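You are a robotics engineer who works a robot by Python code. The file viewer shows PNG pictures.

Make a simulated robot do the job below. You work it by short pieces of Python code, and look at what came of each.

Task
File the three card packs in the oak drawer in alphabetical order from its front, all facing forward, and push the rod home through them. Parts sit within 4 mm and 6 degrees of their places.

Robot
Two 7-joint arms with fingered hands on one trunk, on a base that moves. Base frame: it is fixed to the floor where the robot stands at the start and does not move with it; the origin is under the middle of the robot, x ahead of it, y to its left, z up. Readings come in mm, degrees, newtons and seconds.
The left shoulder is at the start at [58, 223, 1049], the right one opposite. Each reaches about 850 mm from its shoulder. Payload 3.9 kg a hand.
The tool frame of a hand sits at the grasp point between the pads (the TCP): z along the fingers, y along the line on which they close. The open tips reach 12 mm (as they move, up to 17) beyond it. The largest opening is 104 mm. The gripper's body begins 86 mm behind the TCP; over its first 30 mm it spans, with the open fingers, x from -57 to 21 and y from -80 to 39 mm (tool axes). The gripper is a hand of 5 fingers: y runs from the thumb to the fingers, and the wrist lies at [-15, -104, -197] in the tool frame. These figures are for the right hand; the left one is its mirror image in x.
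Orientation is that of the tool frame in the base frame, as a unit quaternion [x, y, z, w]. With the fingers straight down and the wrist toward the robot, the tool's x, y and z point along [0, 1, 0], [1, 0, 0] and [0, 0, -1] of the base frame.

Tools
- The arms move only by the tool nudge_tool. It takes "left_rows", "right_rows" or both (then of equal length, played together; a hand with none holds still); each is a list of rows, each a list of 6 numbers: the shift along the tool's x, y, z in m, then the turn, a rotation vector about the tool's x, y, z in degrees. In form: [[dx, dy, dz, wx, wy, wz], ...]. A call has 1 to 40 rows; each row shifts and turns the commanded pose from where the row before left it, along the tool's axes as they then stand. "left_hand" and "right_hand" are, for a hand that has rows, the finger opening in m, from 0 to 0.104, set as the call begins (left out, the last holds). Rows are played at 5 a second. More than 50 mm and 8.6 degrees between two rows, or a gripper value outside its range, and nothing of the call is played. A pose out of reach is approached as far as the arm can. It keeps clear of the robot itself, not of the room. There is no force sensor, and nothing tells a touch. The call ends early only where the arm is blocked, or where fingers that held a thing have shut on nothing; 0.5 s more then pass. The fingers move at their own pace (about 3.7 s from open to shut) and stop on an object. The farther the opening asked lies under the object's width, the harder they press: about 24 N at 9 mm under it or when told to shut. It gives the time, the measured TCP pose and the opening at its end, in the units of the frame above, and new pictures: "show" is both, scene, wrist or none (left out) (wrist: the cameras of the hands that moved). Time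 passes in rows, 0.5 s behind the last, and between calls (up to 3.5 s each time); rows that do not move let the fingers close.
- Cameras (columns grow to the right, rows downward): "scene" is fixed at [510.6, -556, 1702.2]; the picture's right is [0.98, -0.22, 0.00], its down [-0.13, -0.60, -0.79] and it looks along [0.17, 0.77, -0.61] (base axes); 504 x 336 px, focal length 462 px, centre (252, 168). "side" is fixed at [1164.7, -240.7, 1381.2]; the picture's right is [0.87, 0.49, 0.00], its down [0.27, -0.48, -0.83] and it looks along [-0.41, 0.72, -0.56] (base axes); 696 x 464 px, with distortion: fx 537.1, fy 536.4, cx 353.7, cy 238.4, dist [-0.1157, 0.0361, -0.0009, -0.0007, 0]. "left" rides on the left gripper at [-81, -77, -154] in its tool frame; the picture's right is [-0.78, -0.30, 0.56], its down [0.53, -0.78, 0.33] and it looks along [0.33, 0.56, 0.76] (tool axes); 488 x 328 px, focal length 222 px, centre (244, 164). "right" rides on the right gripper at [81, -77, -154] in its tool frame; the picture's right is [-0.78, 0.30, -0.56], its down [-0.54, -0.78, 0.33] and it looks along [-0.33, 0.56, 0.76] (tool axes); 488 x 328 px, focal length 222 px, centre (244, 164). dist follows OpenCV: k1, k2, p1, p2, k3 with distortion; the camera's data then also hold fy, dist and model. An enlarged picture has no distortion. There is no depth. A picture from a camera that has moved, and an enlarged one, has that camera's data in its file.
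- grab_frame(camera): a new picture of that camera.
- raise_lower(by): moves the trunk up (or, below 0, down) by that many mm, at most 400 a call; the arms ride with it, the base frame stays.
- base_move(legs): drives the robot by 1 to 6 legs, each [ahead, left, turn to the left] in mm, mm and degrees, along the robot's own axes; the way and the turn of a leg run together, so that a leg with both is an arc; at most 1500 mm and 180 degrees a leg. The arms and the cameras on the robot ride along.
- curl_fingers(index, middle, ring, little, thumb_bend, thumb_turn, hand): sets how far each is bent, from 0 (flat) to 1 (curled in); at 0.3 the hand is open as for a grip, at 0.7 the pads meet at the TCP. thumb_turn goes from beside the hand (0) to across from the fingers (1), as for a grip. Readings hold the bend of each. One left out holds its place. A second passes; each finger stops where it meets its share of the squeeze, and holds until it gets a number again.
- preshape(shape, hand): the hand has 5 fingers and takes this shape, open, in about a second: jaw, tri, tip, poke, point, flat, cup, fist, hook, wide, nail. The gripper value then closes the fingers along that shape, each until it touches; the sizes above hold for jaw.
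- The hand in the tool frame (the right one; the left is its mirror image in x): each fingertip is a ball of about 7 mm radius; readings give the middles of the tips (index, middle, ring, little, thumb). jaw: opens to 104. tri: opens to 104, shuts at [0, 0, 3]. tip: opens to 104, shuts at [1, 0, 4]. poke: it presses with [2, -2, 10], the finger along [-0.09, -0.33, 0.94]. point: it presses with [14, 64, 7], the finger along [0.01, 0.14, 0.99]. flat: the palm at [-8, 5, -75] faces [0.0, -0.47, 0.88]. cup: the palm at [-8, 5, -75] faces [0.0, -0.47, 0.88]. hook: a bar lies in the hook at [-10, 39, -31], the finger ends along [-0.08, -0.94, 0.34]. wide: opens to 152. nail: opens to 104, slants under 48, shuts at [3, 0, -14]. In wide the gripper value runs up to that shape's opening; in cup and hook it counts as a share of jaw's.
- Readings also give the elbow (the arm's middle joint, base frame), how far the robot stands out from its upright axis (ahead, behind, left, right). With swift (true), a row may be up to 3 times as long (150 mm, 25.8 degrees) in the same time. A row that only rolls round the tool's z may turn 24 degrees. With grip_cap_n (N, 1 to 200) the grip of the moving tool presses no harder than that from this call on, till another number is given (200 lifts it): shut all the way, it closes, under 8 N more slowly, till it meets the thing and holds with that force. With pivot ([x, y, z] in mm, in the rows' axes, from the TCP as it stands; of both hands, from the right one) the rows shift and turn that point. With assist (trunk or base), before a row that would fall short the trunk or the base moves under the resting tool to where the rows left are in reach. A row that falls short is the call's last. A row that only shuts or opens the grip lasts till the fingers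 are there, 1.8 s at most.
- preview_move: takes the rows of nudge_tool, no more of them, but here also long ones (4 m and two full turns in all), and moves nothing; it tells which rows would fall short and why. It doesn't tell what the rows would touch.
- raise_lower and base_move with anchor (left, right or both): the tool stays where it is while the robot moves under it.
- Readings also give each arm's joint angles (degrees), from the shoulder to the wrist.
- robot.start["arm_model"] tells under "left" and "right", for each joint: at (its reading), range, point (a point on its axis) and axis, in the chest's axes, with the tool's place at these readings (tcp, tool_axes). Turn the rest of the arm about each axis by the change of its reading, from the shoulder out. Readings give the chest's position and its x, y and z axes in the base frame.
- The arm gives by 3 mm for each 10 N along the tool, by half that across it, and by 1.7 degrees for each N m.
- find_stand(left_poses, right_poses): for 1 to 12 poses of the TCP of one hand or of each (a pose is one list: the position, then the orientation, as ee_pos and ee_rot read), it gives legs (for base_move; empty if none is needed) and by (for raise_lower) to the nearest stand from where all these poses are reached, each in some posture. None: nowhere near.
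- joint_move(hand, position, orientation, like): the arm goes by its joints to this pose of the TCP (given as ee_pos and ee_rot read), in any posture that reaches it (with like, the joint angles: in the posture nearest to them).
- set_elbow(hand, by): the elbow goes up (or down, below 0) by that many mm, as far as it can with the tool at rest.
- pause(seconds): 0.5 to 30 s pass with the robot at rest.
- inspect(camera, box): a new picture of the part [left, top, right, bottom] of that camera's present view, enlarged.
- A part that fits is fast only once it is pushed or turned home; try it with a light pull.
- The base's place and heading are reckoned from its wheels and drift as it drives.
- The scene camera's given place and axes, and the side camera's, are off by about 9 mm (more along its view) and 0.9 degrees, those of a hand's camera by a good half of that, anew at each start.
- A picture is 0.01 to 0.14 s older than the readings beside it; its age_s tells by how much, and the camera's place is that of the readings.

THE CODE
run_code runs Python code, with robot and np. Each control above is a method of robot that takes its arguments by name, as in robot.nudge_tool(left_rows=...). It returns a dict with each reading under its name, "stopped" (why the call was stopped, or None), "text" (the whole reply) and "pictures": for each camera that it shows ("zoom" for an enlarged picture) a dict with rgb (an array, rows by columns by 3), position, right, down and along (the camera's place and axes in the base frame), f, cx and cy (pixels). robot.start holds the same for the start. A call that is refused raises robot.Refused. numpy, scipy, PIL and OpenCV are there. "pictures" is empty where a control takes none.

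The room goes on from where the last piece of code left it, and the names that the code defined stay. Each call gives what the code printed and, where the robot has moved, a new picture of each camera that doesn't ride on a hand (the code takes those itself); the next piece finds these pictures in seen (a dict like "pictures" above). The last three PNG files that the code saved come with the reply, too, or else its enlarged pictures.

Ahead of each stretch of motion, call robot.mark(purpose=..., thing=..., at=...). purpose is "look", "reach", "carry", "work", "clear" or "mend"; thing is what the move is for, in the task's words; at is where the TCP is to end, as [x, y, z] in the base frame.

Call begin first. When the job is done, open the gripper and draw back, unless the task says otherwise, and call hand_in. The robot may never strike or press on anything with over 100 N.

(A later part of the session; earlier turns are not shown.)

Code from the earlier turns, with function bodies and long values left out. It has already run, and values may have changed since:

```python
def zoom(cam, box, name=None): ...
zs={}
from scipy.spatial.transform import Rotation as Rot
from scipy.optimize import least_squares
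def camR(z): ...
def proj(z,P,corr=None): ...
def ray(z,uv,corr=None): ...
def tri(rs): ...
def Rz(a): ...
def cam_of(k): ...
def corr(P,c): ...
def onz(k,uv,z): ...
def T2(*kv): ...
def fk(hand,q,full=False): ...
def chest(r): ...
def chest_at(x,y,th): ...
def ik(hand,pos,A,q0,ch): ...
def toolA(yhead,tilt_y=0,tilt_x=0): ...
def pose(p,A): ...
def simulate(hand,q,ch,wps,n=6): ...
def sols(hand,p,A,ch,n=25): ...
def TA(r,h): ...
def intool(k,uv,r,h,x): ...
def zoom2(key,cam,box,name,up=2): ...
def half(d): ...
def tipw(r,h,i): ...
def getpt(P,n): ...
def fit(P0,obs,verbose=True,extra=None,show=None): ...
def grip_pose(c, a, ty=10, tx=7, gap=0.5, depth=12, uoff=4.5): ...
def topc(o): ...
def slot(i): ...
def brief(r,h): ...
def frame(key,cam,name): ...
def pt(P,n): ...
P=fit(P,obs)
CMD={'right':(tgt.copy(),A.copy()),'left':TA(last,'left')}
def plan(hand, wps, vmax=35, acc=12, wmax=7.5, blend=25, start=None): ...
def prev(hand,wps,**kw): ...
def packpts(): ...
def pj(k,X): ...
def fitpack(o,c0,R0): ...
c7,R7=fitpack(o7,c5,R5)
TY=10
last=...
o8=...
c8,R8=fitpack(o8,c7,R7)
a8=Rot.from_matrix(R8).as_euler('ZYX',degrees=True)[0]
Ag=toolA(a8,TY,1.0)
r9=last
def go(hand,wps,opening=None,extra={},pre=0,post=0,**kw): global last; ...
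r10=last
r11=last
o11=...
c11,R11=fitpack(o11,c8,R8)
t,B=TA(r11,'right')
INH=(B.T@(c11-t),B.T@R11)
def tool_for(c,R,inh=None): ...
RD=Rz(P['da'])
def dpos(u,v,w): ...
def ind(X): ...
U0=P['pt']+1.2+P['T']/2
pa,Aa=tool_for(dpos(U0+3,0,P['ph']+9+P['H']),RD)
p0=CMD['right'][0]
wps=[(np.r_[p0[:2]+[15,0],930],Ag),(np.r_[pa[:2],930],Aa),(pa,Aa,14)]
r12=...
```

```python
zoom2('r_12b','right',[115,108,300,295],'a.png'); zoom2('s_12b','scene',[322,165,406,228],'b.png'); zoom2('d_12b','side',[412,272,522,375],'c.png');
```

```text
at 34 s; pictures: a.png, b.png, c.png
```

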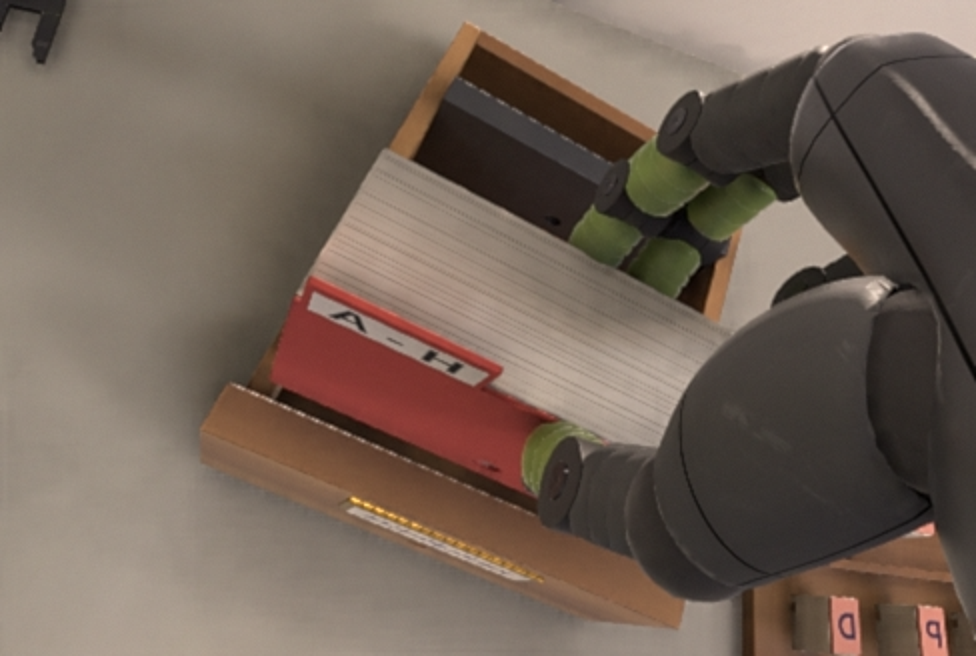

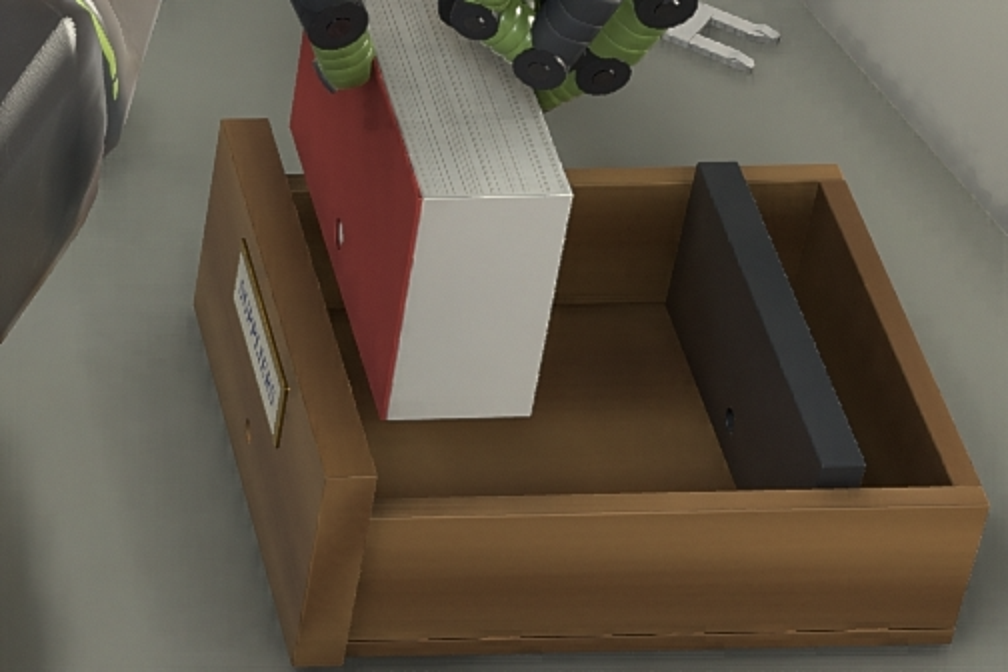

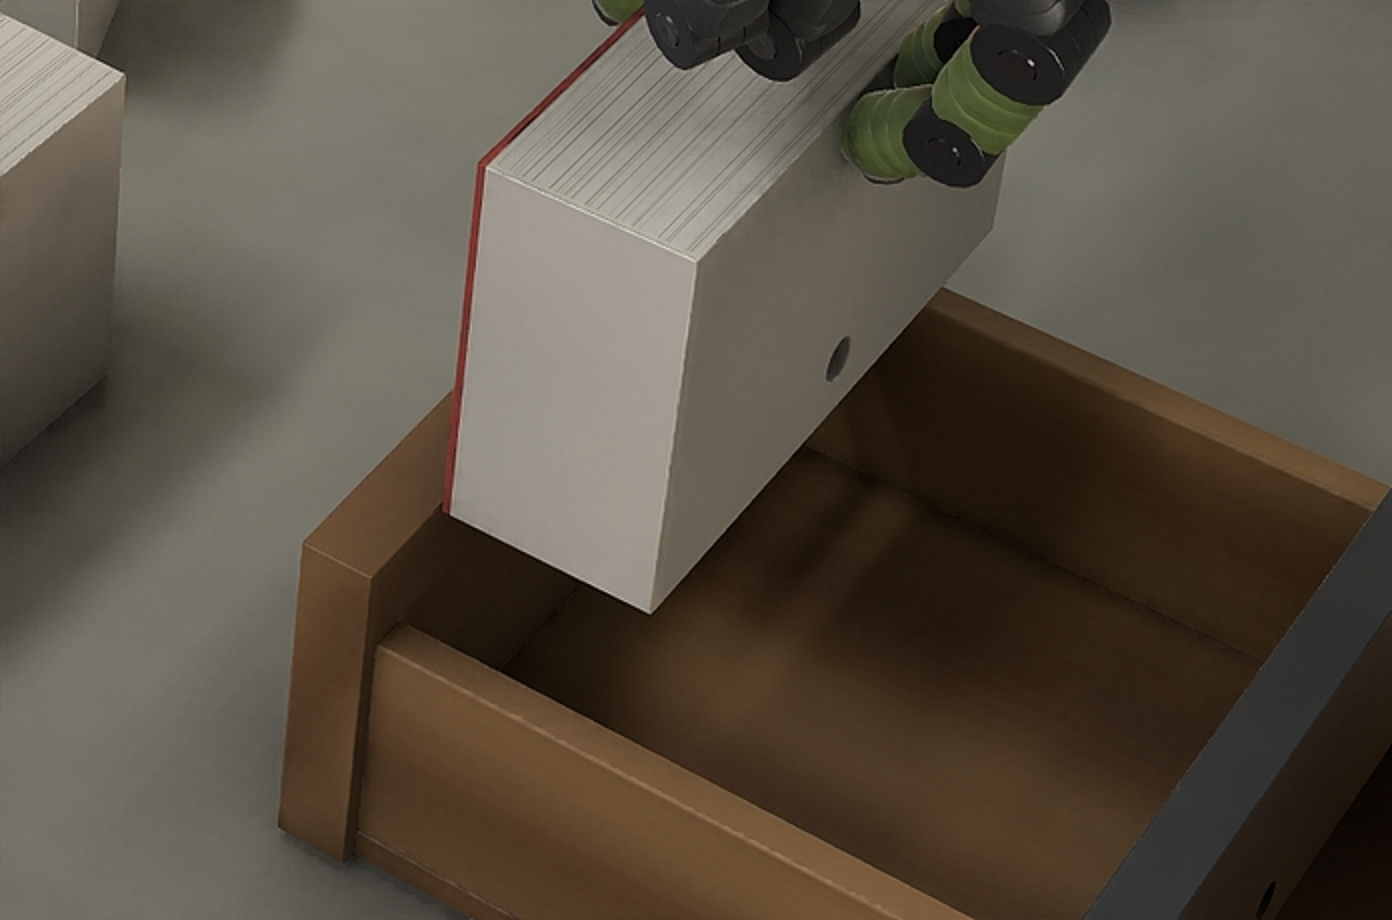

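```python
def resid(k,o):
    X=np.array([getpt(P,n) for n in o]); ppm=zs[k]['f']/((X-zs[k]['position'])@zs[k]['along'])
    for n,x,uv in zip(o,X,o.values()): print('  ',n,'seen minus model (drawer frame, at model height)',ind(onz(k,uv,x[2]))-ind(x))
dr12=half({'p_tfi':(229,381),'p_tfo':(200,428),'k_tf':(464,21),'f_fr':(459,77),'f_ff':(444,97),'p_tno':(680,628),'f_holef':(553,220)})
resid('r_12b',dr12)
o12={'r_12b':half({'tfr':(385,148),'bff':(271,380),'tff':(295,299),'hole':(487,466)}),
's_12b':half({'tnr':(571,195),'tnf':(417,197),'bnf':(382,419),'bnr':(531,415),'bff':(290,127),'hole':(339,234)}),
'd_12b':half({'tnr':(697,262),'tnf':(478,162),'bnf':(442,509),'bnr':(651,614),'bfr':(993,228),'holer':(838,359)})}
def report(o,r):
    t,B=TA(r,'right'); c0=t+B@INH[0]; R0=B@INH[1]
    print('expected',ind(c0),Rot.from_matrix(RD.T@R0).as_euler('ZYX',degrees=True))
    for sub in ([k for k in o if k[0]!='r'],list(o)):
        c,R=fitpack({k:o[k] for k in sub},c0,R0)
        print(sub,'in drawer',ind(c),Rot.from_matrix(RD.T@R).as_euler('ZYX',degrees=True))
    print({n:ind(c+R@v).round(1).tolist() for n,v in packpts().items()})
    for i in (0,1,4): print('tip',R.T@(tipw(r,'right',i)-c))
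    return c,R
c12,R12=report(o12,r12)
```

```text
p_tfi seen minus model (drawer frame, at model height) [ 1.9 -2.3  0. ]
   p_tfo seen minus model (drawer frame, at model height) [ 1.8 -2.3  0. ]
   k_tf seen minus model (drawer frame, at model height) [ 3.5 -1.7  0. ]
   f_fr seen minus model (drawer frame, at model height) [ 4.5 -4.   0. ]
   f_ff seen minus model (drawer frame, at model height) [ 4.3 -2.9  0. ]
   p_tno seen minus model (drawer frame, at model height) [ 1.8 -4.5  0. ]
   f_holef seen minus model (drawer frame, at model height) [ 3.5 -3.6  0. ]
expected [ 37.6   0.3 152.6] [ 0.1  0.  -0.3]
top centre [1009.6  386.4  902.4] yaw,pitch,roll [-10.2  -0.6  -0.6] res [ 0.  -0.3  0.1  0.3 -0.1  0.1 -0.3  0.1  0.2 -0.2  0.1 -0.   0.  -0.3
  0.1  0.1  0.3  0.3 -0.2 -0.3 -0.2  0.2 -0.1 -0. ]
['s_12b', 'd_12b'] in drawer [ 36.4   3.8 149.5] [-0.1 -0.6 -0.6]
top centre [1009.9  384.2  904.1] yaw,pitch,roll [-10.5  -0.4  -0.5] res [-0.3  0.  -1.   0.  -0.8 -0.1 -0.7  0.1  1.1 -0.1  1.2  0.3  0.6  0.1
  0.5  0.3  1.5 -0.5  1.2 -0.2 -0.6 -0.2 -0.5 -0.  -0.5  0.1 -1.  -0.2
 -0.2  0.2 -0.5  0. ]
['r_12b', 's_12b', 'd_12b'] in drawer [ 37.1   1.7 151.3] [-0.3 -0.4 -0.5]
{'tnf': [17.1, -60.7, 151.7], 'tnr': [56.3, -61.0, 152.0], 'tff': [17.9, 64.3, 150.6], 'tfr': [57.0, 64.1, 150.9], 'bnf': [17.6, -61.4, 77.0], 'bnr': [56.7, -61.6, 77.3], 'bff': [18.3, 63.7, 76.0], 'bfr': [57.5, 63.5, 76.2], 'hole': [17.9, 1.3, 88.3], 'holer': [57.0, 1.0, 88.6]}
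tip [26.2  7.7 -4.7]
tip [25.2 -9.8 -7.7]
tip [-24.4  -1.4  -4.9]
at 34 s; pictures: none, as the robot has not moved
```

```python
def register(k,o,rs=0.3):
    z=zs[k]
    if 'raw' not in z: z['raw']={n:np.array(z[n],float) for n in ['position','right','down','along']}
    X=np.array([getpt(P,n) for n in o]); uv=np.array(list(o.values()))
    def setz(v):
        R=Rot.from_rotvec(np.radians(v[3:])); z['position']=z['raw']['position']+v[:3]
        for n in ['right','down','along']: z[n]=R.apply(z['raw'][n])
    def f(v):
        setz(v); ppm=z['f']/((X-z['position'])@z['along'])
        return np.r_[((pj(k,X)-uv)/ppm[:,None]).ravel()/0.4,v[:3]/4,v[3:]/rs]
    s=least_squares(f,np.zeros(6),loss='soft_l1'); setz(s.x); print('offset',s.x,'res',(s.fun[:-6]*0.4).round(1))
register('r_12b',dr12)
c,R=fitpack({'r_12b':o12['r_12b']},c12,R12); print(ind(c))
c12,R12=report(o12,r12)
```

```text
offset [-0.5  2.5 -3.2  0.1  0.1  0.1] res [ 0.1 -0.1  0.1 -0.   1.3 -0.  -1.4 -0.3 -0.4  0.3  0.   0.1 -0.   0. ]
top centre [1009.4  386.4  900.8] yaw,pitch,roll [-10.3  -0.3  -0.6] res [ 0.2  0.1 -0.1  0.1 -0.2 -0.1  0.1 -0.1]
[ 36.3   3.8 147.9]
expected [ 37.6   0.3 152.6] [ 0.1  0.  -0.3]
top centre [1009.6  386.4  902.4] yaw,pitch,roll [-10.2  -0.6  -0.6] res [ 0.  -0.3  0.1  0.3 -0.1  0.1 -0.3  0.1  0.2 -0.2  0.1 -0.   0.  -0.3
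  0.1  0.1  0.3  0.3 -0.2 -0.3 -0.2  0.2 -0.1 -0. ]
['s_12b', 'd_12b'] in drawer [ 36.4   3.8 149.5] [-0.1 -0.6 -0.6]
top centre [1009.4  386.6  902.2] yaw,pitch,roll [-10.   -0.6  -0.6] res [ 0.1 -0.4  0.  -0.2 -0.2 -0.1  0.6 -0.5 -0.1 -0.3  0.1  0.4 -0.1  0.2
 -0.4  0.1 -0.2 -0.1 -0.1  0.1  0.  -0.3  0.1  0.2  0.3  0.4 -0.1 -0.3
 -0.5  0.1 -0.2 -0.1]
['r_12b', 's_12b', 'd_12b'] in drawer [ 36.1   3.9 149.4] [ 0.1 -0.6 -0.6]
{'tnf': [16.7, -58.6, 149.8], 'tnr': [55.8, -58.5, 150.3], 'tff': [16.5, 66.4, 148.5], 'tfr': [55.6, 66.5, 148.9], 'bnf': [17.5, -59.4, 75.2], 'bnr': [56.6, -59.3, 75.6], 'bff': [17.3, 65.6, 73.8], 'bfr': [56.4, 65.7, 74.3], 'hole': [17.3, 3.2, 86.3], 'holer': [56.4, 3.3, 86.7]}
tip [27.2  5.2 -2.9]
tip [ 26.1 -12.3  -6. ]
tip [-23.5  -3.5  -2.9]
at 34 s; pictures: none, as the robot has not moved
```

```python
def delta(c,R,c2,R2,base=None):
    p,A=base or CMD['right']; D=R2@R.T
    return np.array(c2)+D@(p-c),D@A
w1=delta(c12,R12,dpos(U0+1,0,138),RD); w2=delta(c12,R12,dpos(U0+0.7,0,116),RD)
go('right',[w1+(8,),w2+(7,)],blend=4); r13=last
zoom2('s_13','scene',[322,165,406,228],'b.png'); zoom2('d_13','side',[412,272,522,375],'c.png');
```

```text
stopped: None t 35.3
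  ee_pos [1007.8, 380.3, 869.2]
  ee_rot [0.77, 0.632, 0.062, -0.063]
  width 34.0
  shape tri
  bend [0.56, 0.56, 1.0, 1.0, 0.57, 1.0]
  fingertips [[8.9, 25.2, 3.9], [-8.9, 24.5, 4.0], [-25.1, -4.8, -64.9], [-36.6, -4.8, -69.5], [-0.5, -25.6, 3.0]]
  joint angles [100.2, 44.5, -88.2, 97.6, 59.0, -71.6, 76.7]
  elbow [719.4, 106.9, 1051.1]
  chest [400.2, 521.4, 1056.8] base [381.4, 521.0, 4.5]
  rows 6 pos err [-0.6  1.6 -0.2] rot err [0.1 0.1 0.2]
at 35 s; pictures: scene, side, b.png, c.png
```

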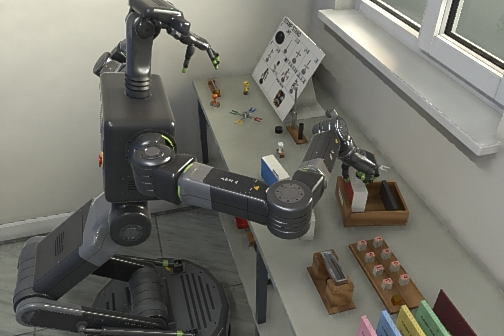

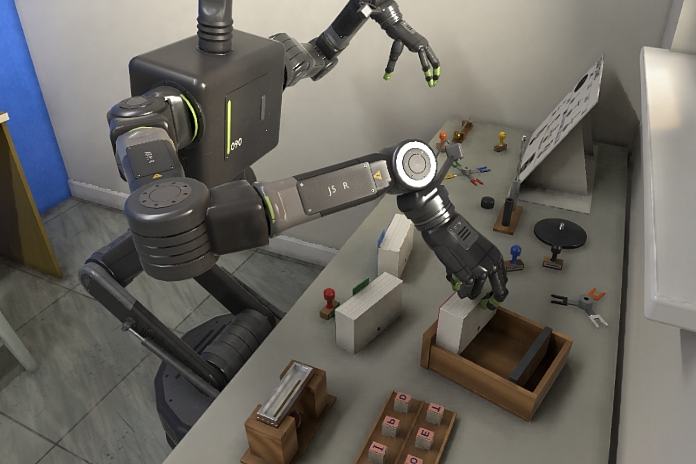

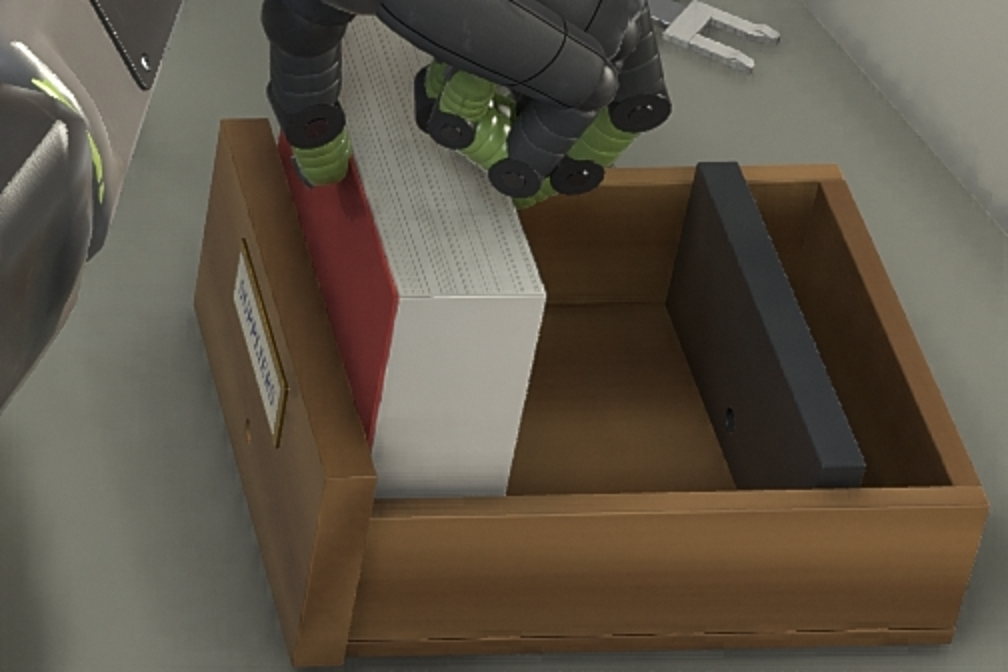

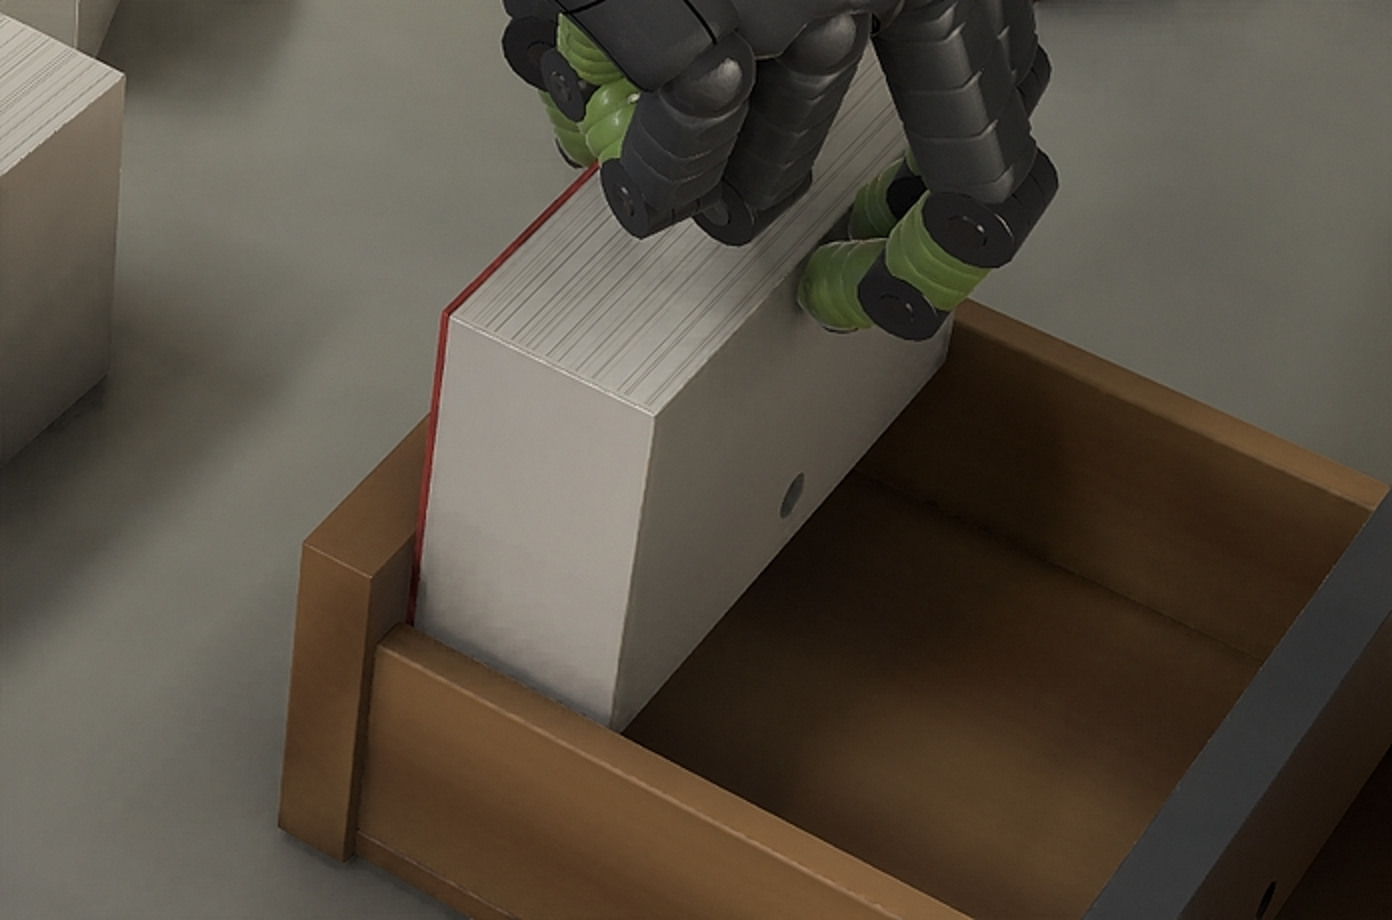

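```python
o13={'s_13':half({'tnr':(545,295),'tnf':(394,296)}),
'd_13':half({'tnr':(654,416),'tnf':(442,312),'bfr':(947,360),'holer':(792,496)})}
c13,R13=report(o13,r13)
if np.abs(ind(c13)-[U0+0.7,0,116]).max()<2.5:
    d=dpos(U0-0.3,0,84.5)-c13
    go('right',[(CMD['right'][0]+d,CMD['right'][1],8)],acc=4); r14=last
    zoom2('r_14','right',[100,108,300,315],'a.png'); zoom2('s_14','scene',[322,165,406,228],'b.png'); zoom2('d_14','side',[412,272,522,375],'c.png');
```

```text
expected [ 35.3  -2.5 119.6] [0.1 0.7 0.7]
top centre [1007.3  384.1  871.3] yaw,pitch,roll [-10.6   0.5  -0.5] res [ 0.1  0.2  0.   0.3 -0.  -0.2  0.2 -0.2 -0.   0.1  0.  -0.2]
['s_13', 'd_13'] in drawer [ 34.5   1.2 118.4] [-0.5  0.5 -0.5]
top centre [1007.3  384.1  871.3] yaw,pitch,roll [-10.6   0.5  -0.5] res [ 0.1  0.2  0.   0.3 -0.  -0.2  0.2 -0.2 -0.   0.1  0.  -0.2]
['s_13', 'd_13'] in drawer [ 34.5   1.2 118.4] [-0.5  0.5 -0.5]
{'tnf': [14.4, -61.2, 119.2], 'tnr': [53.6, -61.5, 118.8], 'tff': [15.5, 63.9, 118.1], 'tfr': [54.6, 63.6, 117.7], 'bnf': [13.7, -61.8, 44.5], 'bnr': [52.9, -62.2, 44.2], 'bff': [14.8, 63.2, 43.4], 'bfr': [53.9, 62.9, 43.0], 'hole': [14.4, 0.8, 55.8], 'holer': [53.5, 0.5, 55.4]}
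tip [26.5  5.6 -4.5]
tip [ 25.6 -11.9  -7.9]
tip [-24.4  -3.4  -4.9]
stopped: None t 37.1
  ee_pos [1008.0, 378.4, 836.2]
  ee_rot [0.77, 0.632, 0.062, -0.062]
  width 34.0
  shape tri
  bend [0.56, 0.56, 1.0, 1.0, 0.57, 1.0]
  fingertips [[8.9, 25.2, 3.9], [-8.9, 24.5, 4.0], [-25.1, -4.8, -64.9], [-36.6, -4.8, -69.5], [-0.5, -25.6, 3.0]]
  joint angles [97.4, 44.6, -90.5, 97.5, 55.8, -68.1, 78.8]
  elbow [716.3, 104.6, 1035.4]
  chest [400.1, 521.4, 1056.8] base [381.4, 521.0, 4.5]
  rows 7 pos err [0.3 0.8 0.7] rot err [-0.  -0.   0.1]
at 37 s; pictures: scene, side, a.png, b.png, c.png
```

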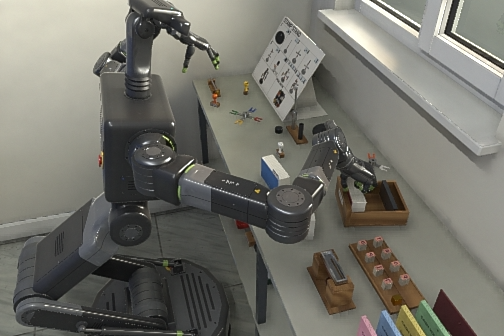

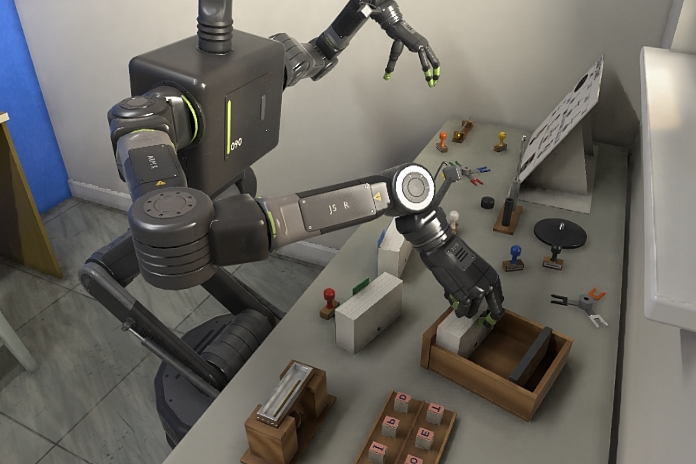

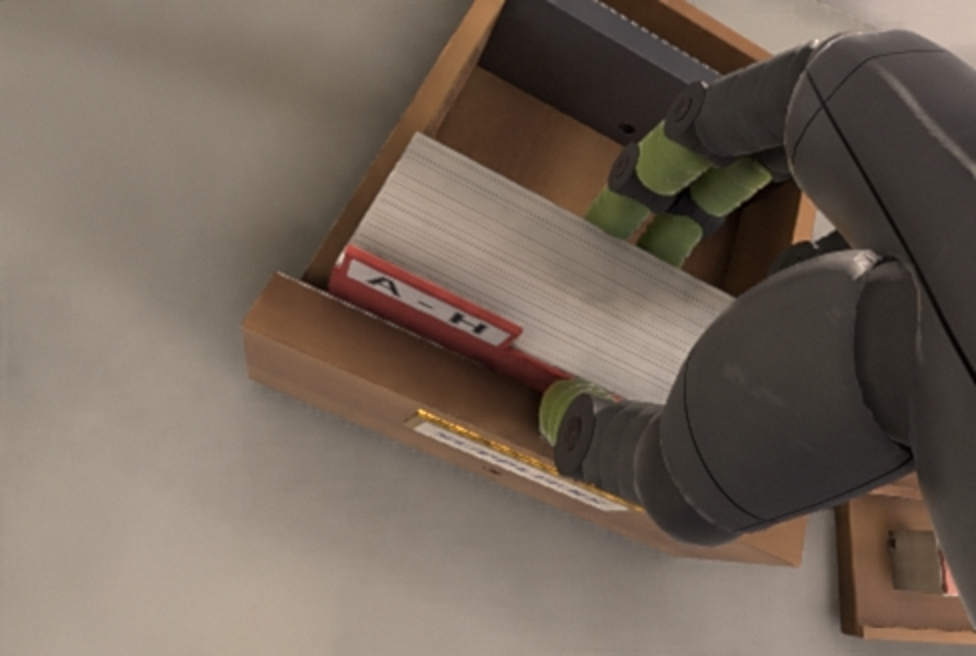

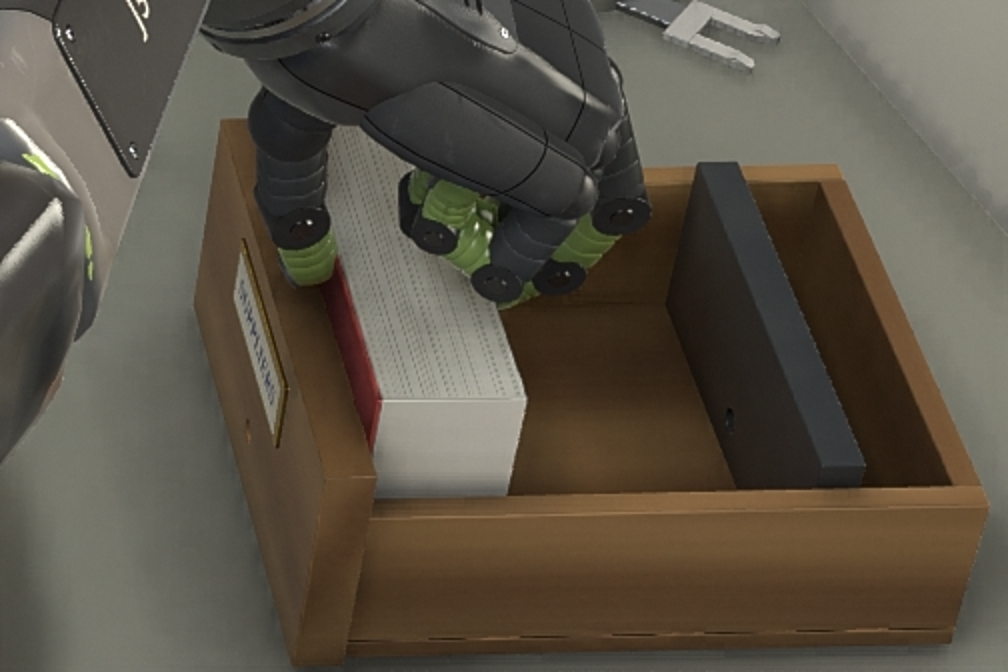

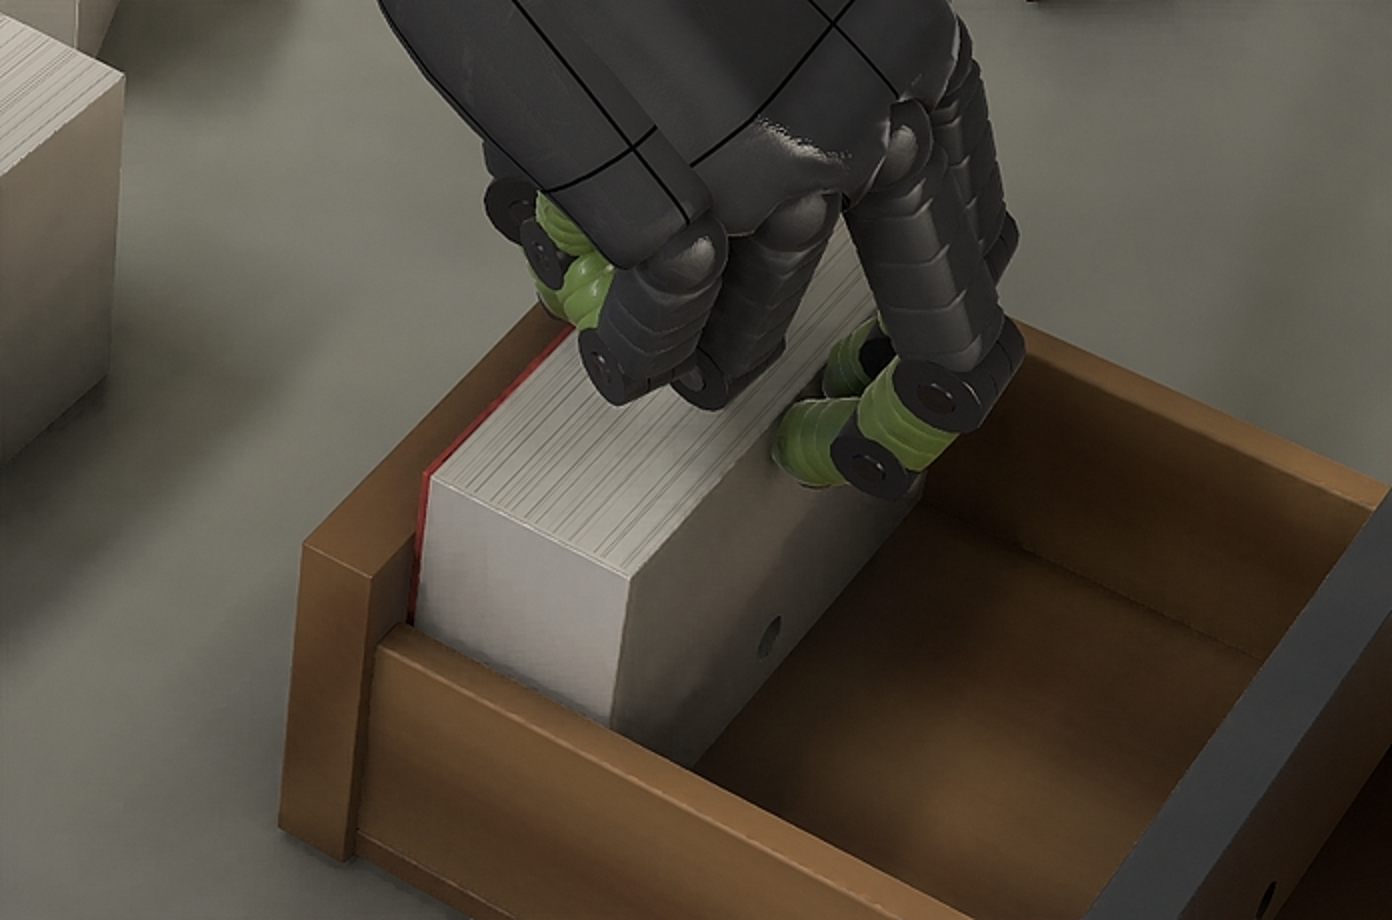

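```python
dr14=half({'p_tfi':(277,270),'p_tfo':(241,322),'p_bfo':(249,378),'p_tno':(800,567),'f_holef':(626,128),'p_holeo':(494,469),'w_flf':(477,65)})
register('r_14',dr14)
o14={'s_14':half({'tnr':(526,398),'tnf':(379,399)}),
'd_14':half({'tnr':(630,576),'tnf':(422,471),'holer':(769,637)}),'r_14':half({'tfr':(416,131),'tff':(333,268)})}
c14,R14=report(o14,r14)
```

```text
offset [ 0.3  2.5 -1.1  0.2  0.1  0.2] res [ 0.  -0.1  0.2  0.2  0.1 -0.1  0.2 -0.2  0.4  0.3 -0.8  0.2 -1.1 -0.2]
expected [35.9 -4.3 86.6] [0.  0.6 0.6]
top centre [1007.1  382.7  837.7] yaw,pitch,roll [-10.6   0.3  -0.1] res [ 0.3  0.  -0.2  0.2 -0.1 -0.1  0.3 -0.1 -0.1 -0. ]
['s_14', 'd_14'] in drawer [34.6 -0.2 84.8] [-0.4  0.3 -0.1]
top centre [1007.   383.8  836.8] yaw,pitch,roll [-10.3   0.4  -0.2] res [-0.1 -0.1 -0.5  0.2  0.3 -0.1  0.7 -0.  -0.  -0.1  0.3  0.3  0.1 -0. ]
['s_14', 'd_14', 'r_14'] in drawer [34.3  0.8 84. ] [-0.2  0.4 -0.2]
{'tnf': [14.5, -61.7, 84.3], 'tnr': [53.7, -61.8, 84.0], 'tff': [15.0, 63.4, 83.9], 'tfr': [54.1, 63.2, 83.6], 'bnf': [14.0, -62.0, 9.6], 'bnr': [53.1, -62.1, 9.3], 'bff': [14.4, 63.1, 9.2], 'bfr': [53.6, 63.0, 8.9], 'hole': [14.3, 0.6, 21.2], 'holer': [53.4, 0.5, 20.9]}
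tip [27.3  4.  -3.1]
tip [ 26.3 -13.5  -6.4]
tip [-23.7  -4.7  -3.4]
at 37 s; pictures: none, as the robot has not moved
```

```python
p,A_=CMD['right']
robot.mark(purpose='clear',thing='card pack A-H',at=(p+[0,0,35]).round().tolist())
go('right',[(p+RD@[-0.3,0,-1.5],A_,2)],opening=0.054,post=1)
cg=topc('g'); Ag=toolA(P['ga'],TY,1.0)
robot.mark(purpose='reach',thing='card pack I-P',at=cg.round().tolist())
go('right',[(p+[0,0,42],A_,20),(cg+[0,-2,50],Ag),(cg+[0,-2,1],Ag,12)],blend=18); r15=last
zoom2('r_15','right',[110,60,350,328],'a.png'); zs['d_15']=zoom('side',[305,250,443,358],'b.png'); zoom2('d_15b','side',[412,272,522,375],'c.png');
```

```text
stopped: None t 38.7
  ee_pos [1006.9, 379.2, 833.6]
  ee_rot [0.77, 0.632, 0.063, -0.063]
  width 53.1
  shape tri
  bend [0.5, 0.49, 0.95, 0.96, 0.49, 1.0]
  fingertips [[8.7, 32.9, 4.5], [-9.0, 33.7, 4.6], [-24.6, -7.3, -55.7], [-36.8, -7.9, -61.8], [0.6, -35.3, 2.7]]
  joint angles [97.2, 44.7, -90.5, 97.4, 55.6, -68.0, 78.9]
  elbow [718.7, 103.1, 1039.0]
  chest [399.7, 521.5, 1056.8] base [381.4, 521.0, 4.5]
  rows 2 pos err [-0.5  1.6 -0.4] rot err [ 0.2 -0.   0.1]
stopped: None t 41.8
  ee_pos [850.2, 351.1, 827.5]
  ee_rot [0.773, 0.629, 0.063, -0.062]
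  width 53.1
  shape tri
  bend [0.5, 0.49, 0.95, 0.96, 0.49, 1.0]
  fingertips [[9.1, 34.2, 4.6], [-9.0, 33.7, 4.6], [-25.0, -7.0, -55.5], [-35.6, -8.7, -60.8], [0.6, -35.3, 2.7]]
  joint angles [96.1, 62.1, -91.7, 133.2, 48.9, -78.3, 95.3]
  elbow [645.9, 34.9, 1035.9]
  chest [399.2, 521.3, 1054.2] base [381.4, 521.0, 4.5]
  rows 13 pos err [-1.2 -0.2 -1. ] rot err [ 0.1 -0.1 -0.2]
at 42 s; pictures: scene, side, a.png, b.png, c.png
```

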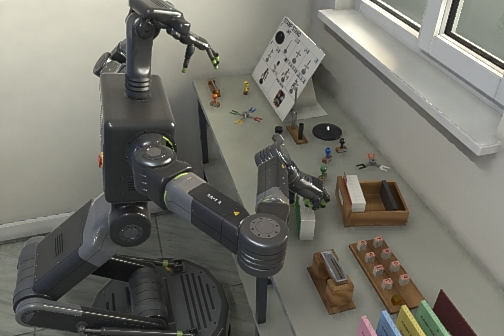

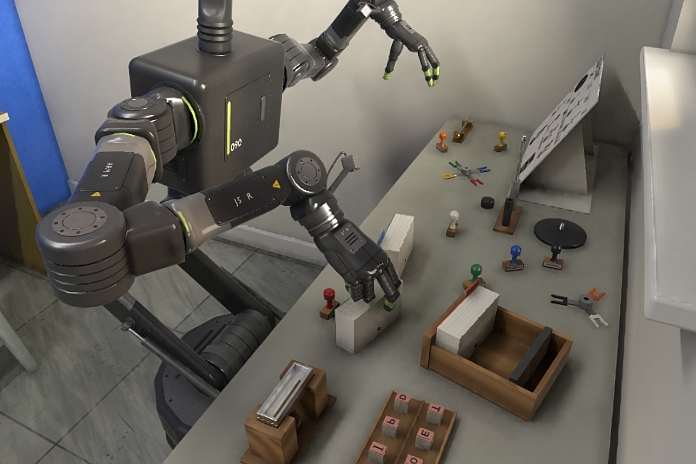

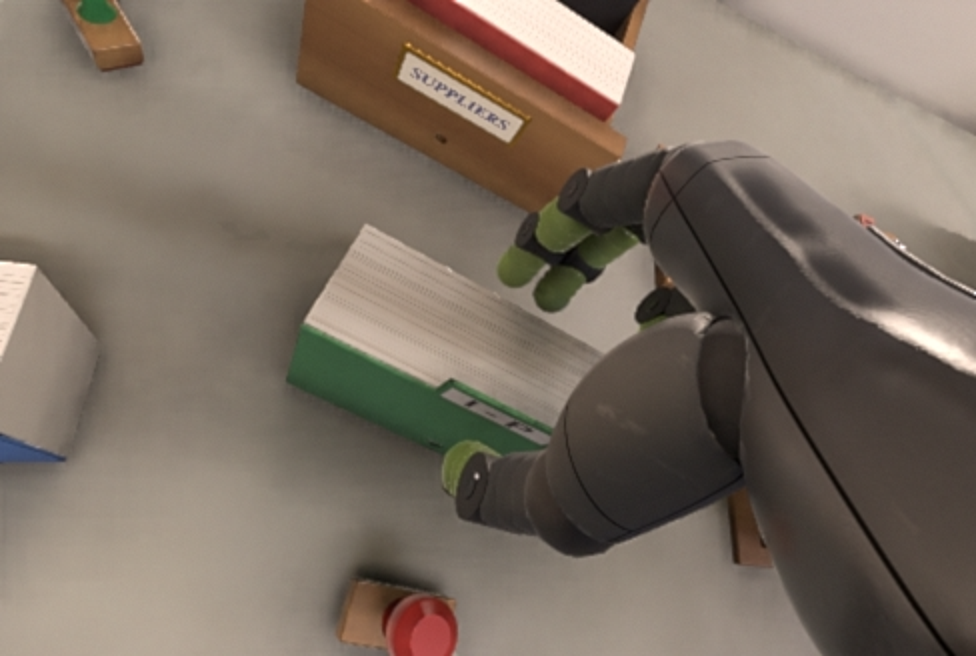

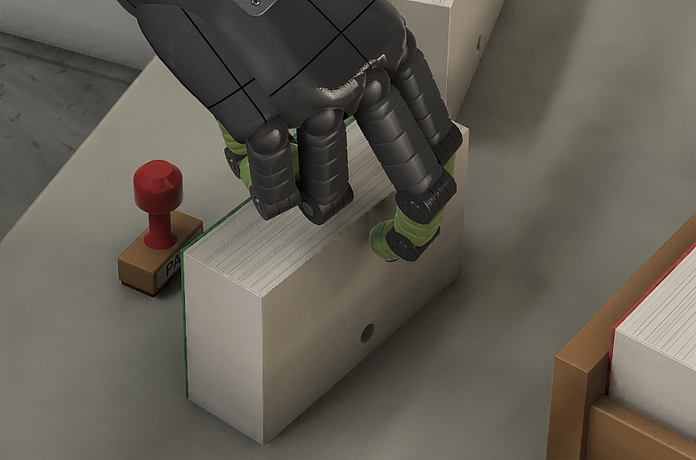

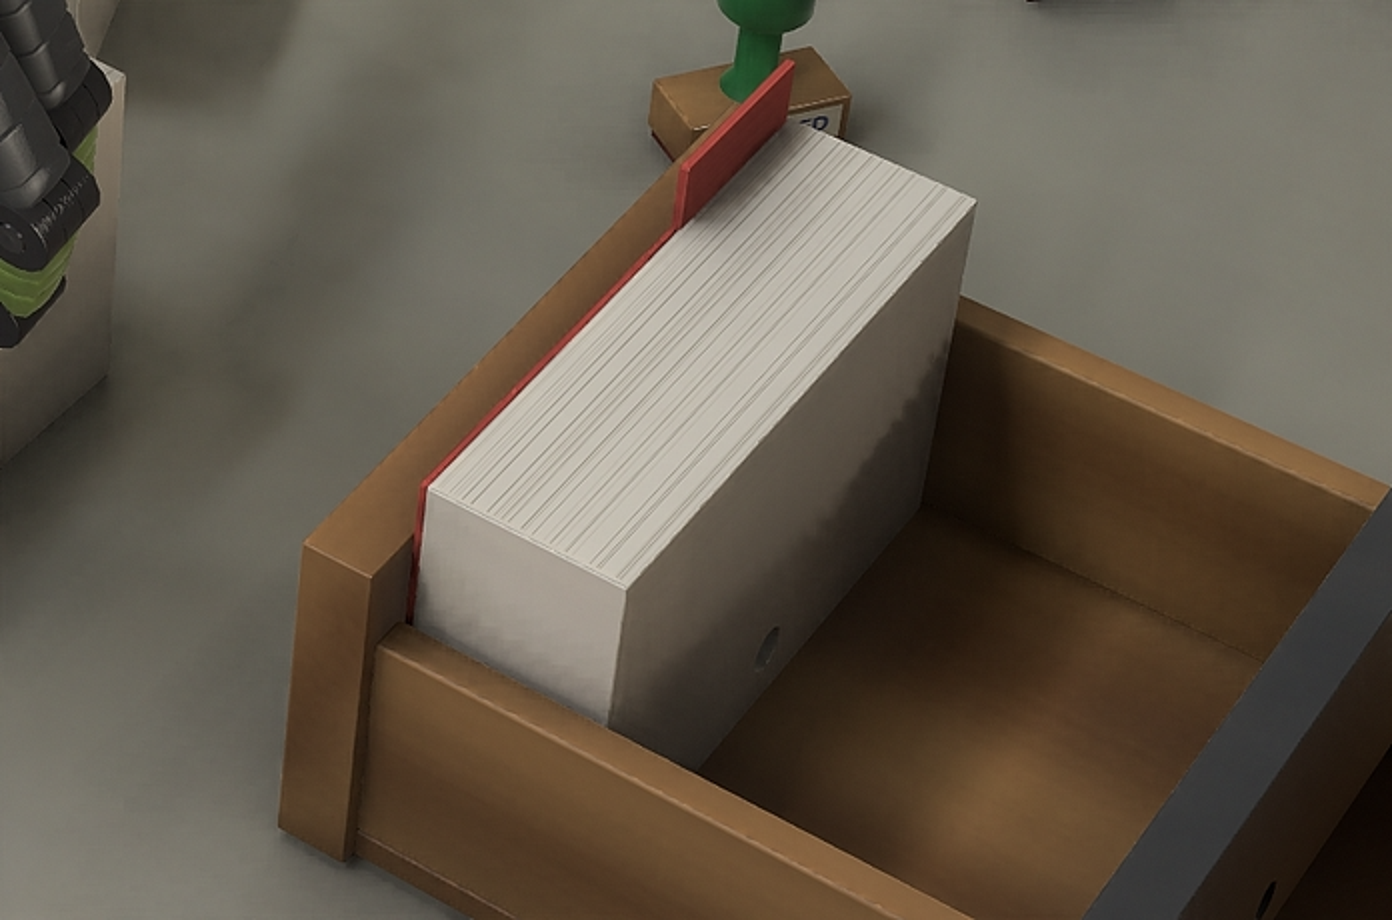

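```python
c15,R15=fitpack({'r_15':half({'tfr':(365,223),'tff':(302,324),'bff':(286,380),'hole':(436,444)})},cg,Rz(P['ga']))
print(c15-cg)
for i in (0,1,4): print(R15.T@(tipw(r15,'right',i)-c15))
c9,R9=fitpack({'r_9':half({'tfr':(359,223),'tff':(295,323),'bff':(280,382),'hole':(428,444)})},c8,R8); print('ref',c9-c8)
cr,Rr=fitpack({'d_15b':half({'tnr':(626,590),'tnf':(421,484),'tfr':(977,202),'bfr':(921,504),'holer':(767,649)})},slot(0),RD); print('red',ind(cr))
```

```text
top centre [849.6 351.2 829.9] yaw,pitch,roll [-12.1  -0.2  -0.5] res [ 0.5 -0.4 -0.3  0.2  0.3  0.5 -0.4 -0.3]
[-1.8 -2.2  2.3]
[34.6 10.1 -5.9]
[34.2 -7.7 -9.2]
[-34.8   0.9  -4.2]
top centre [744.8 733.9 825. ] yaw,pitch,roll [10.1  0.7 -0.5] res [ 0.2 -0.1 -0.1  0.1  0.1  0.2 -0.1 -0.1]
ref [ 0.8  2.2 -2.6]
top centre [1006.9  382.7  834.7] yaw,pitch,roll [-10.6   0.2   0.1] res [-0.  -0.  -0.   0.2  0.1 -0.1 -0.1  0.2  0.  -0.2]
red [34.4 -0.3 81.9]
at 42 s; pictures: none, as the robot has not moved
```

```python
Ag=toolA(P['ga'],TY,2.0)
go('right',[(CMD['right'][0]+[0.6,-0.6,-1.8],Ag,2)],opening=0.028,post=3); r16=last
robot.mark(purpose='carry',thing='card pack I-P',at=(slot(1)+[0,-3,10]).round().tolist())
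go('right',[(CMD['right'][0]+[0,0,15],Ag,6)]); r17=last
zoom2('r_17','right',[110,60,350,328],'a.png'); zs['d_17']=zoom('side',[305,250,443,358],'b.png'); zoom2('s_17','scene',[265,182,349,242],'c.png');
```

```text
stopped: None t 43.3
  ee_pos [852.2, 350.0, 826.8]
  ee_rot [0.77, 0.632, 0.057, -0.068]
  width 33.0
  shape tri
  bend [0.57, 0.57, 1.0, 1.0, 0.56, 1.0]
  fingertips [[9.1, 23.9, 4.4], [-9.6, 24.0, 4.2], [-25.1, -6.5, -63.3], [-36.7, -6.5, -67.4], [-0.4, -25.2, 2.9]]
  joint angles [96.0, 62.3, -91.6, 132.4, 50.1, -77.5, 94.0]
  elbow [645.6, 36.0, 1034.5]
  chest [399.2, 521.3, 1054.2] base [381.4, 521.0, 4.5]
  rows 5 pos err [ 0.2 -0.7  0.1] rot err [-0.  -0.1  0.2]
stopped: None t 44.6
  ee_pos [852.2, 348.4, 843.4]
  ee_rot [0.77, 0.632, 0.057, -0.068]
  width 34.4
  shape tri
  bend [0.57, 0.57, 1.0, 1.0, 0.57, 1.0]
  fingertips [[9.1, 23.9, 4.4], [-8.8, 25.0, 4.6], [-25.0, -5.3, -66.0], [-37.5, -6.7, -69.6], [-1.0, -24.8, 2.9]]
  joint angles [97.8, 62.8, -89.9, 132.5, 53.3, -78.8, 92.5]
  elbow [646.4, 33.3, 1044.4]
  chest [399.5, 521.2, 1054.2] base [381.4, 521.0, 4.5]
  rows 3 pos err [ 0.2 -2.3  1.7] rot err [-0.  -0.1  0.2]
at 45 s; pictures: scene, side, a.png, b.png, c.png
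```

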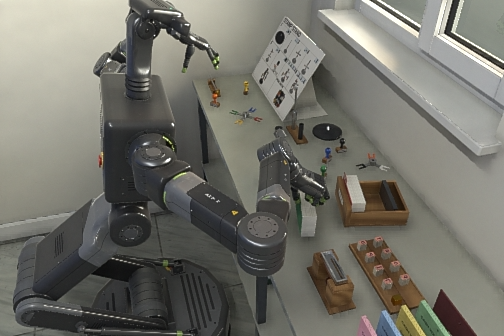

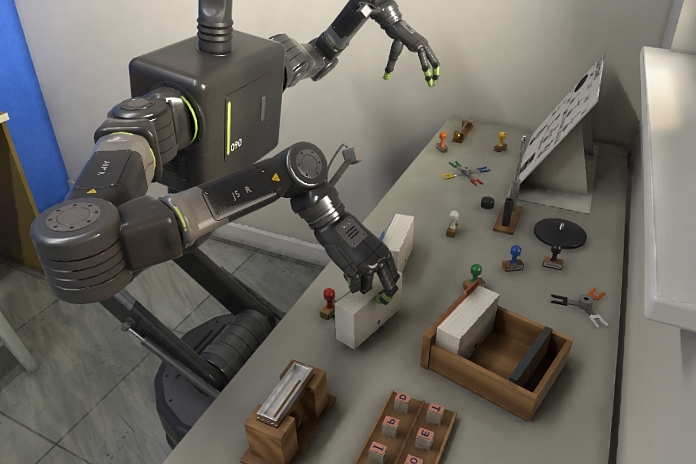

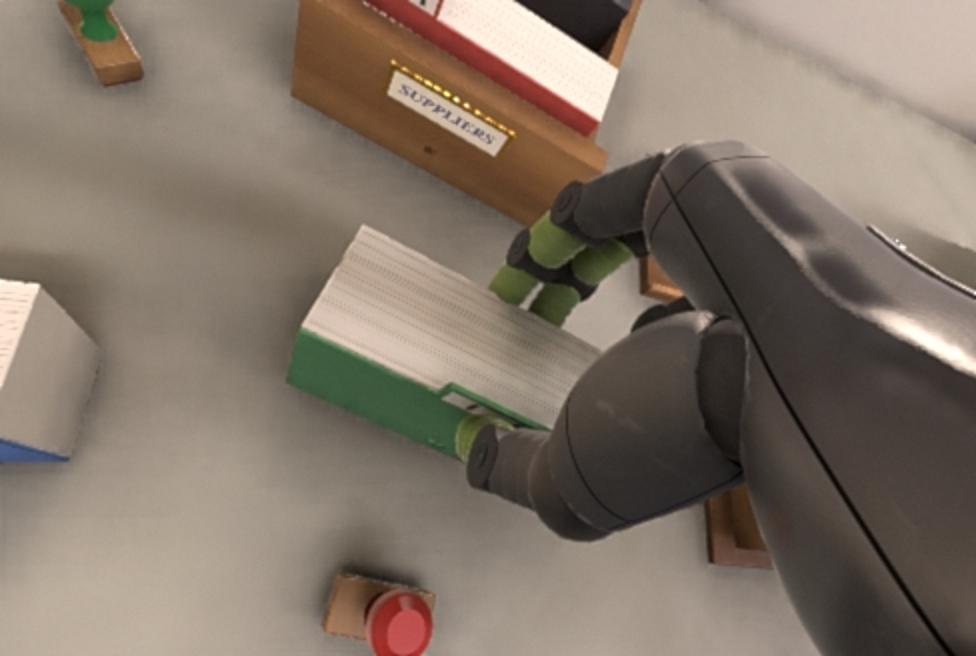

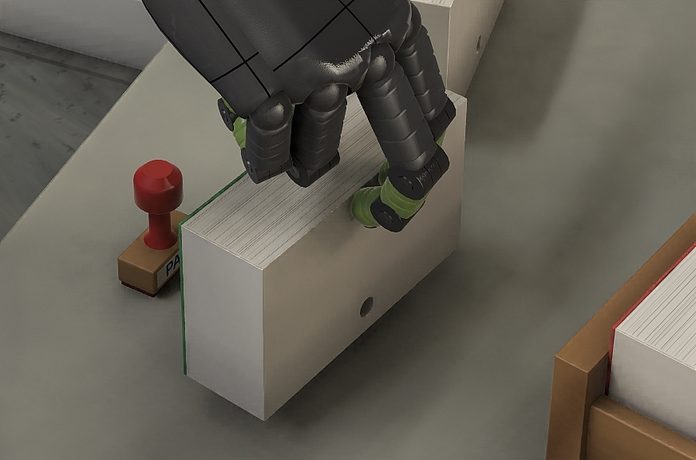

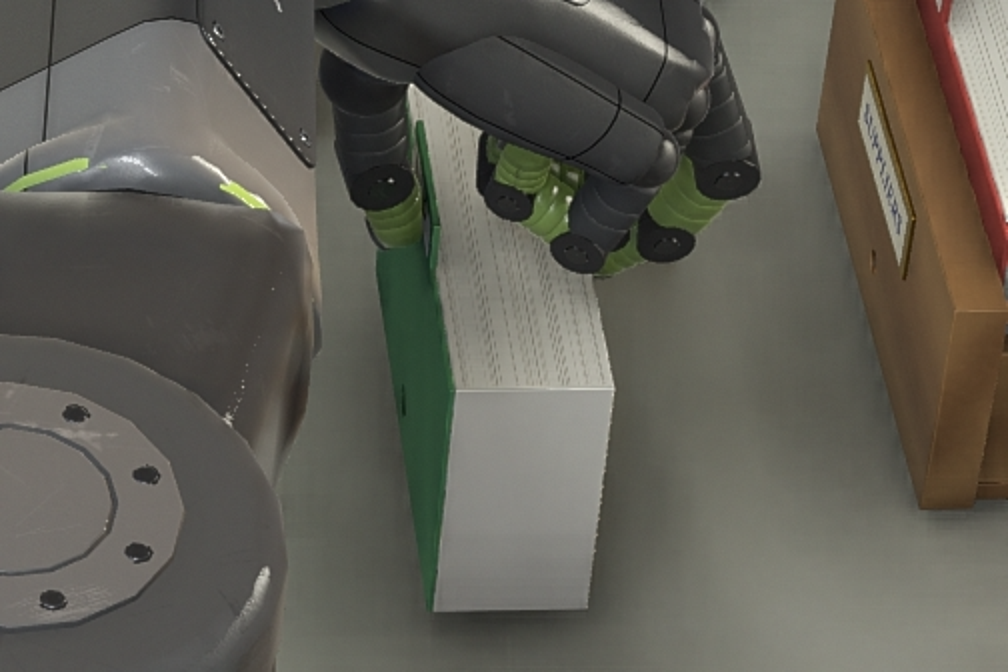

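```python
o17={'d_17':{'tnr':(263,270),'tnf':(179,224),'bnf':(184,374),'bnr':(265,421),'tfr':(467,98),'bfr':(460,246),'holer':(366,307)},'s_17':half({'tnr':(614,388),'tnf':(450,391),'bnf':(428,611),'bnr':(588,609),'bff':(376,255)})}
c17,R17=fitpack(o17,cg,Rz(P['ga']))
t,B=TA(r17,'right'); INH=(B.T@(c17-t),B.T@R17); print(INH[0])
for i in (0,1,4): print(R17.T@(tipw(r17,'right',i)-c17))
U1=74.1
pa,Aa=tool_for(dpos(U1+7,0,137),RD); p0=CMD['right'][0]
wps=[(np.r_[p0[:2]+[8,0],940],Ag),(np.r_[pa[:2]+[3,0],940],Aa),(pa,Aa,14)]
poses=prev('right',wps,vmax=30,acc=8,blend=[45,22])
print([ind(p+A_@INH[0]).round().tolist() for p,A_ in poses])
go('right',wps,vmax=30,acc=8,blend=[45,22]); r18=last
zoom2('r_18','right',[90,108,300,328],'a.png'); zoom2('s_18','scene',[328,165,412,228],'b.png'); zoom2('d_18','side',[425,275,545,385],'c.png');
```

```text
top centre [852.  350.8 843.3] yaw,pitch,roll [-10.5   0.2   0.2] res [-0.1  0.  -0.   0.1  0.4 -0.2 -0.1 -0.1 -0.1  0.5 -0.3 -0.6  0.4 -0.3
  0.   0.2  0.1  0.   0.2 -0.1 -0.4 -0.2  0.4  3.5]
[ 2.2 -0.6  0.6]
[24.5  7.2 -3.3]
[ 25.4 -10.4  -6.6]
[-24.3  -2.5  -2.2]
17 rows: every row is in reach
right fingertips at the last pose, as now bent (base frame): [[1078.0, 377.0, 887.0], [1076.0, 360.0, 884.0], [1043.0, 338.0, 951.0], [1039.0, 326.0, 953.0], [1028.0, 377.0, 888.0]]
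[[-113.0, -57.0, 93.0], [-112.0, -56.0, 105.0], [-110.0, -56.0, 124.0], [-108.0, -56.0, 150.0], [-99.0, -53.0, 172.0], [-81.0, -48.0, 184.0], [-55.0, -41.0, 187.0], [-27.0, -32.0, 187.0], [1.0, -24.0, 187.0], [29.0, -16.0, 187.0], [56.0, -8.0, 187.0], [74.0, -2.0, 185.0], [81.0, -0.0, 177.0], [83.0, 0.0, 166.0], [82.0, 0.0, 153.0], [81.0, 0.0, 141.0], [81.0, 0.0, 137.0]]
stopped: None t 48.4
  ee_pos [1052.7, 371.6, 891.2]
  ee_rot [0.766, 0.637, 0.057, -0.066]
  width 33.9
  shape tri
  bend [0.57, 0.57, 1.0, 1.0, 0.57, 1.0]
  fingertips [[9.1, 23.9, 4.4], [-9.1, 24.6, 4.3], [-25.0, -5.3, -66.0], [-37.5, -6.7, -69.6], [-1.0, -24.8, 2.9]]
  joint angles [102.5, 40.1, -87.5, 84.7, 64.4, -69.6, 66.9]
  elbow [731.5, 128.1, 1060.3]
  chest [399.3, 521.5, 1054.4] base [381.4, 521.0, 4.5]
  rows 17 pos err [-0.4 -0.8  1.2] rot err [0.1 0.  0.3]
at 48 s; pictures: scene, side, a.png, b.png, c.png
```

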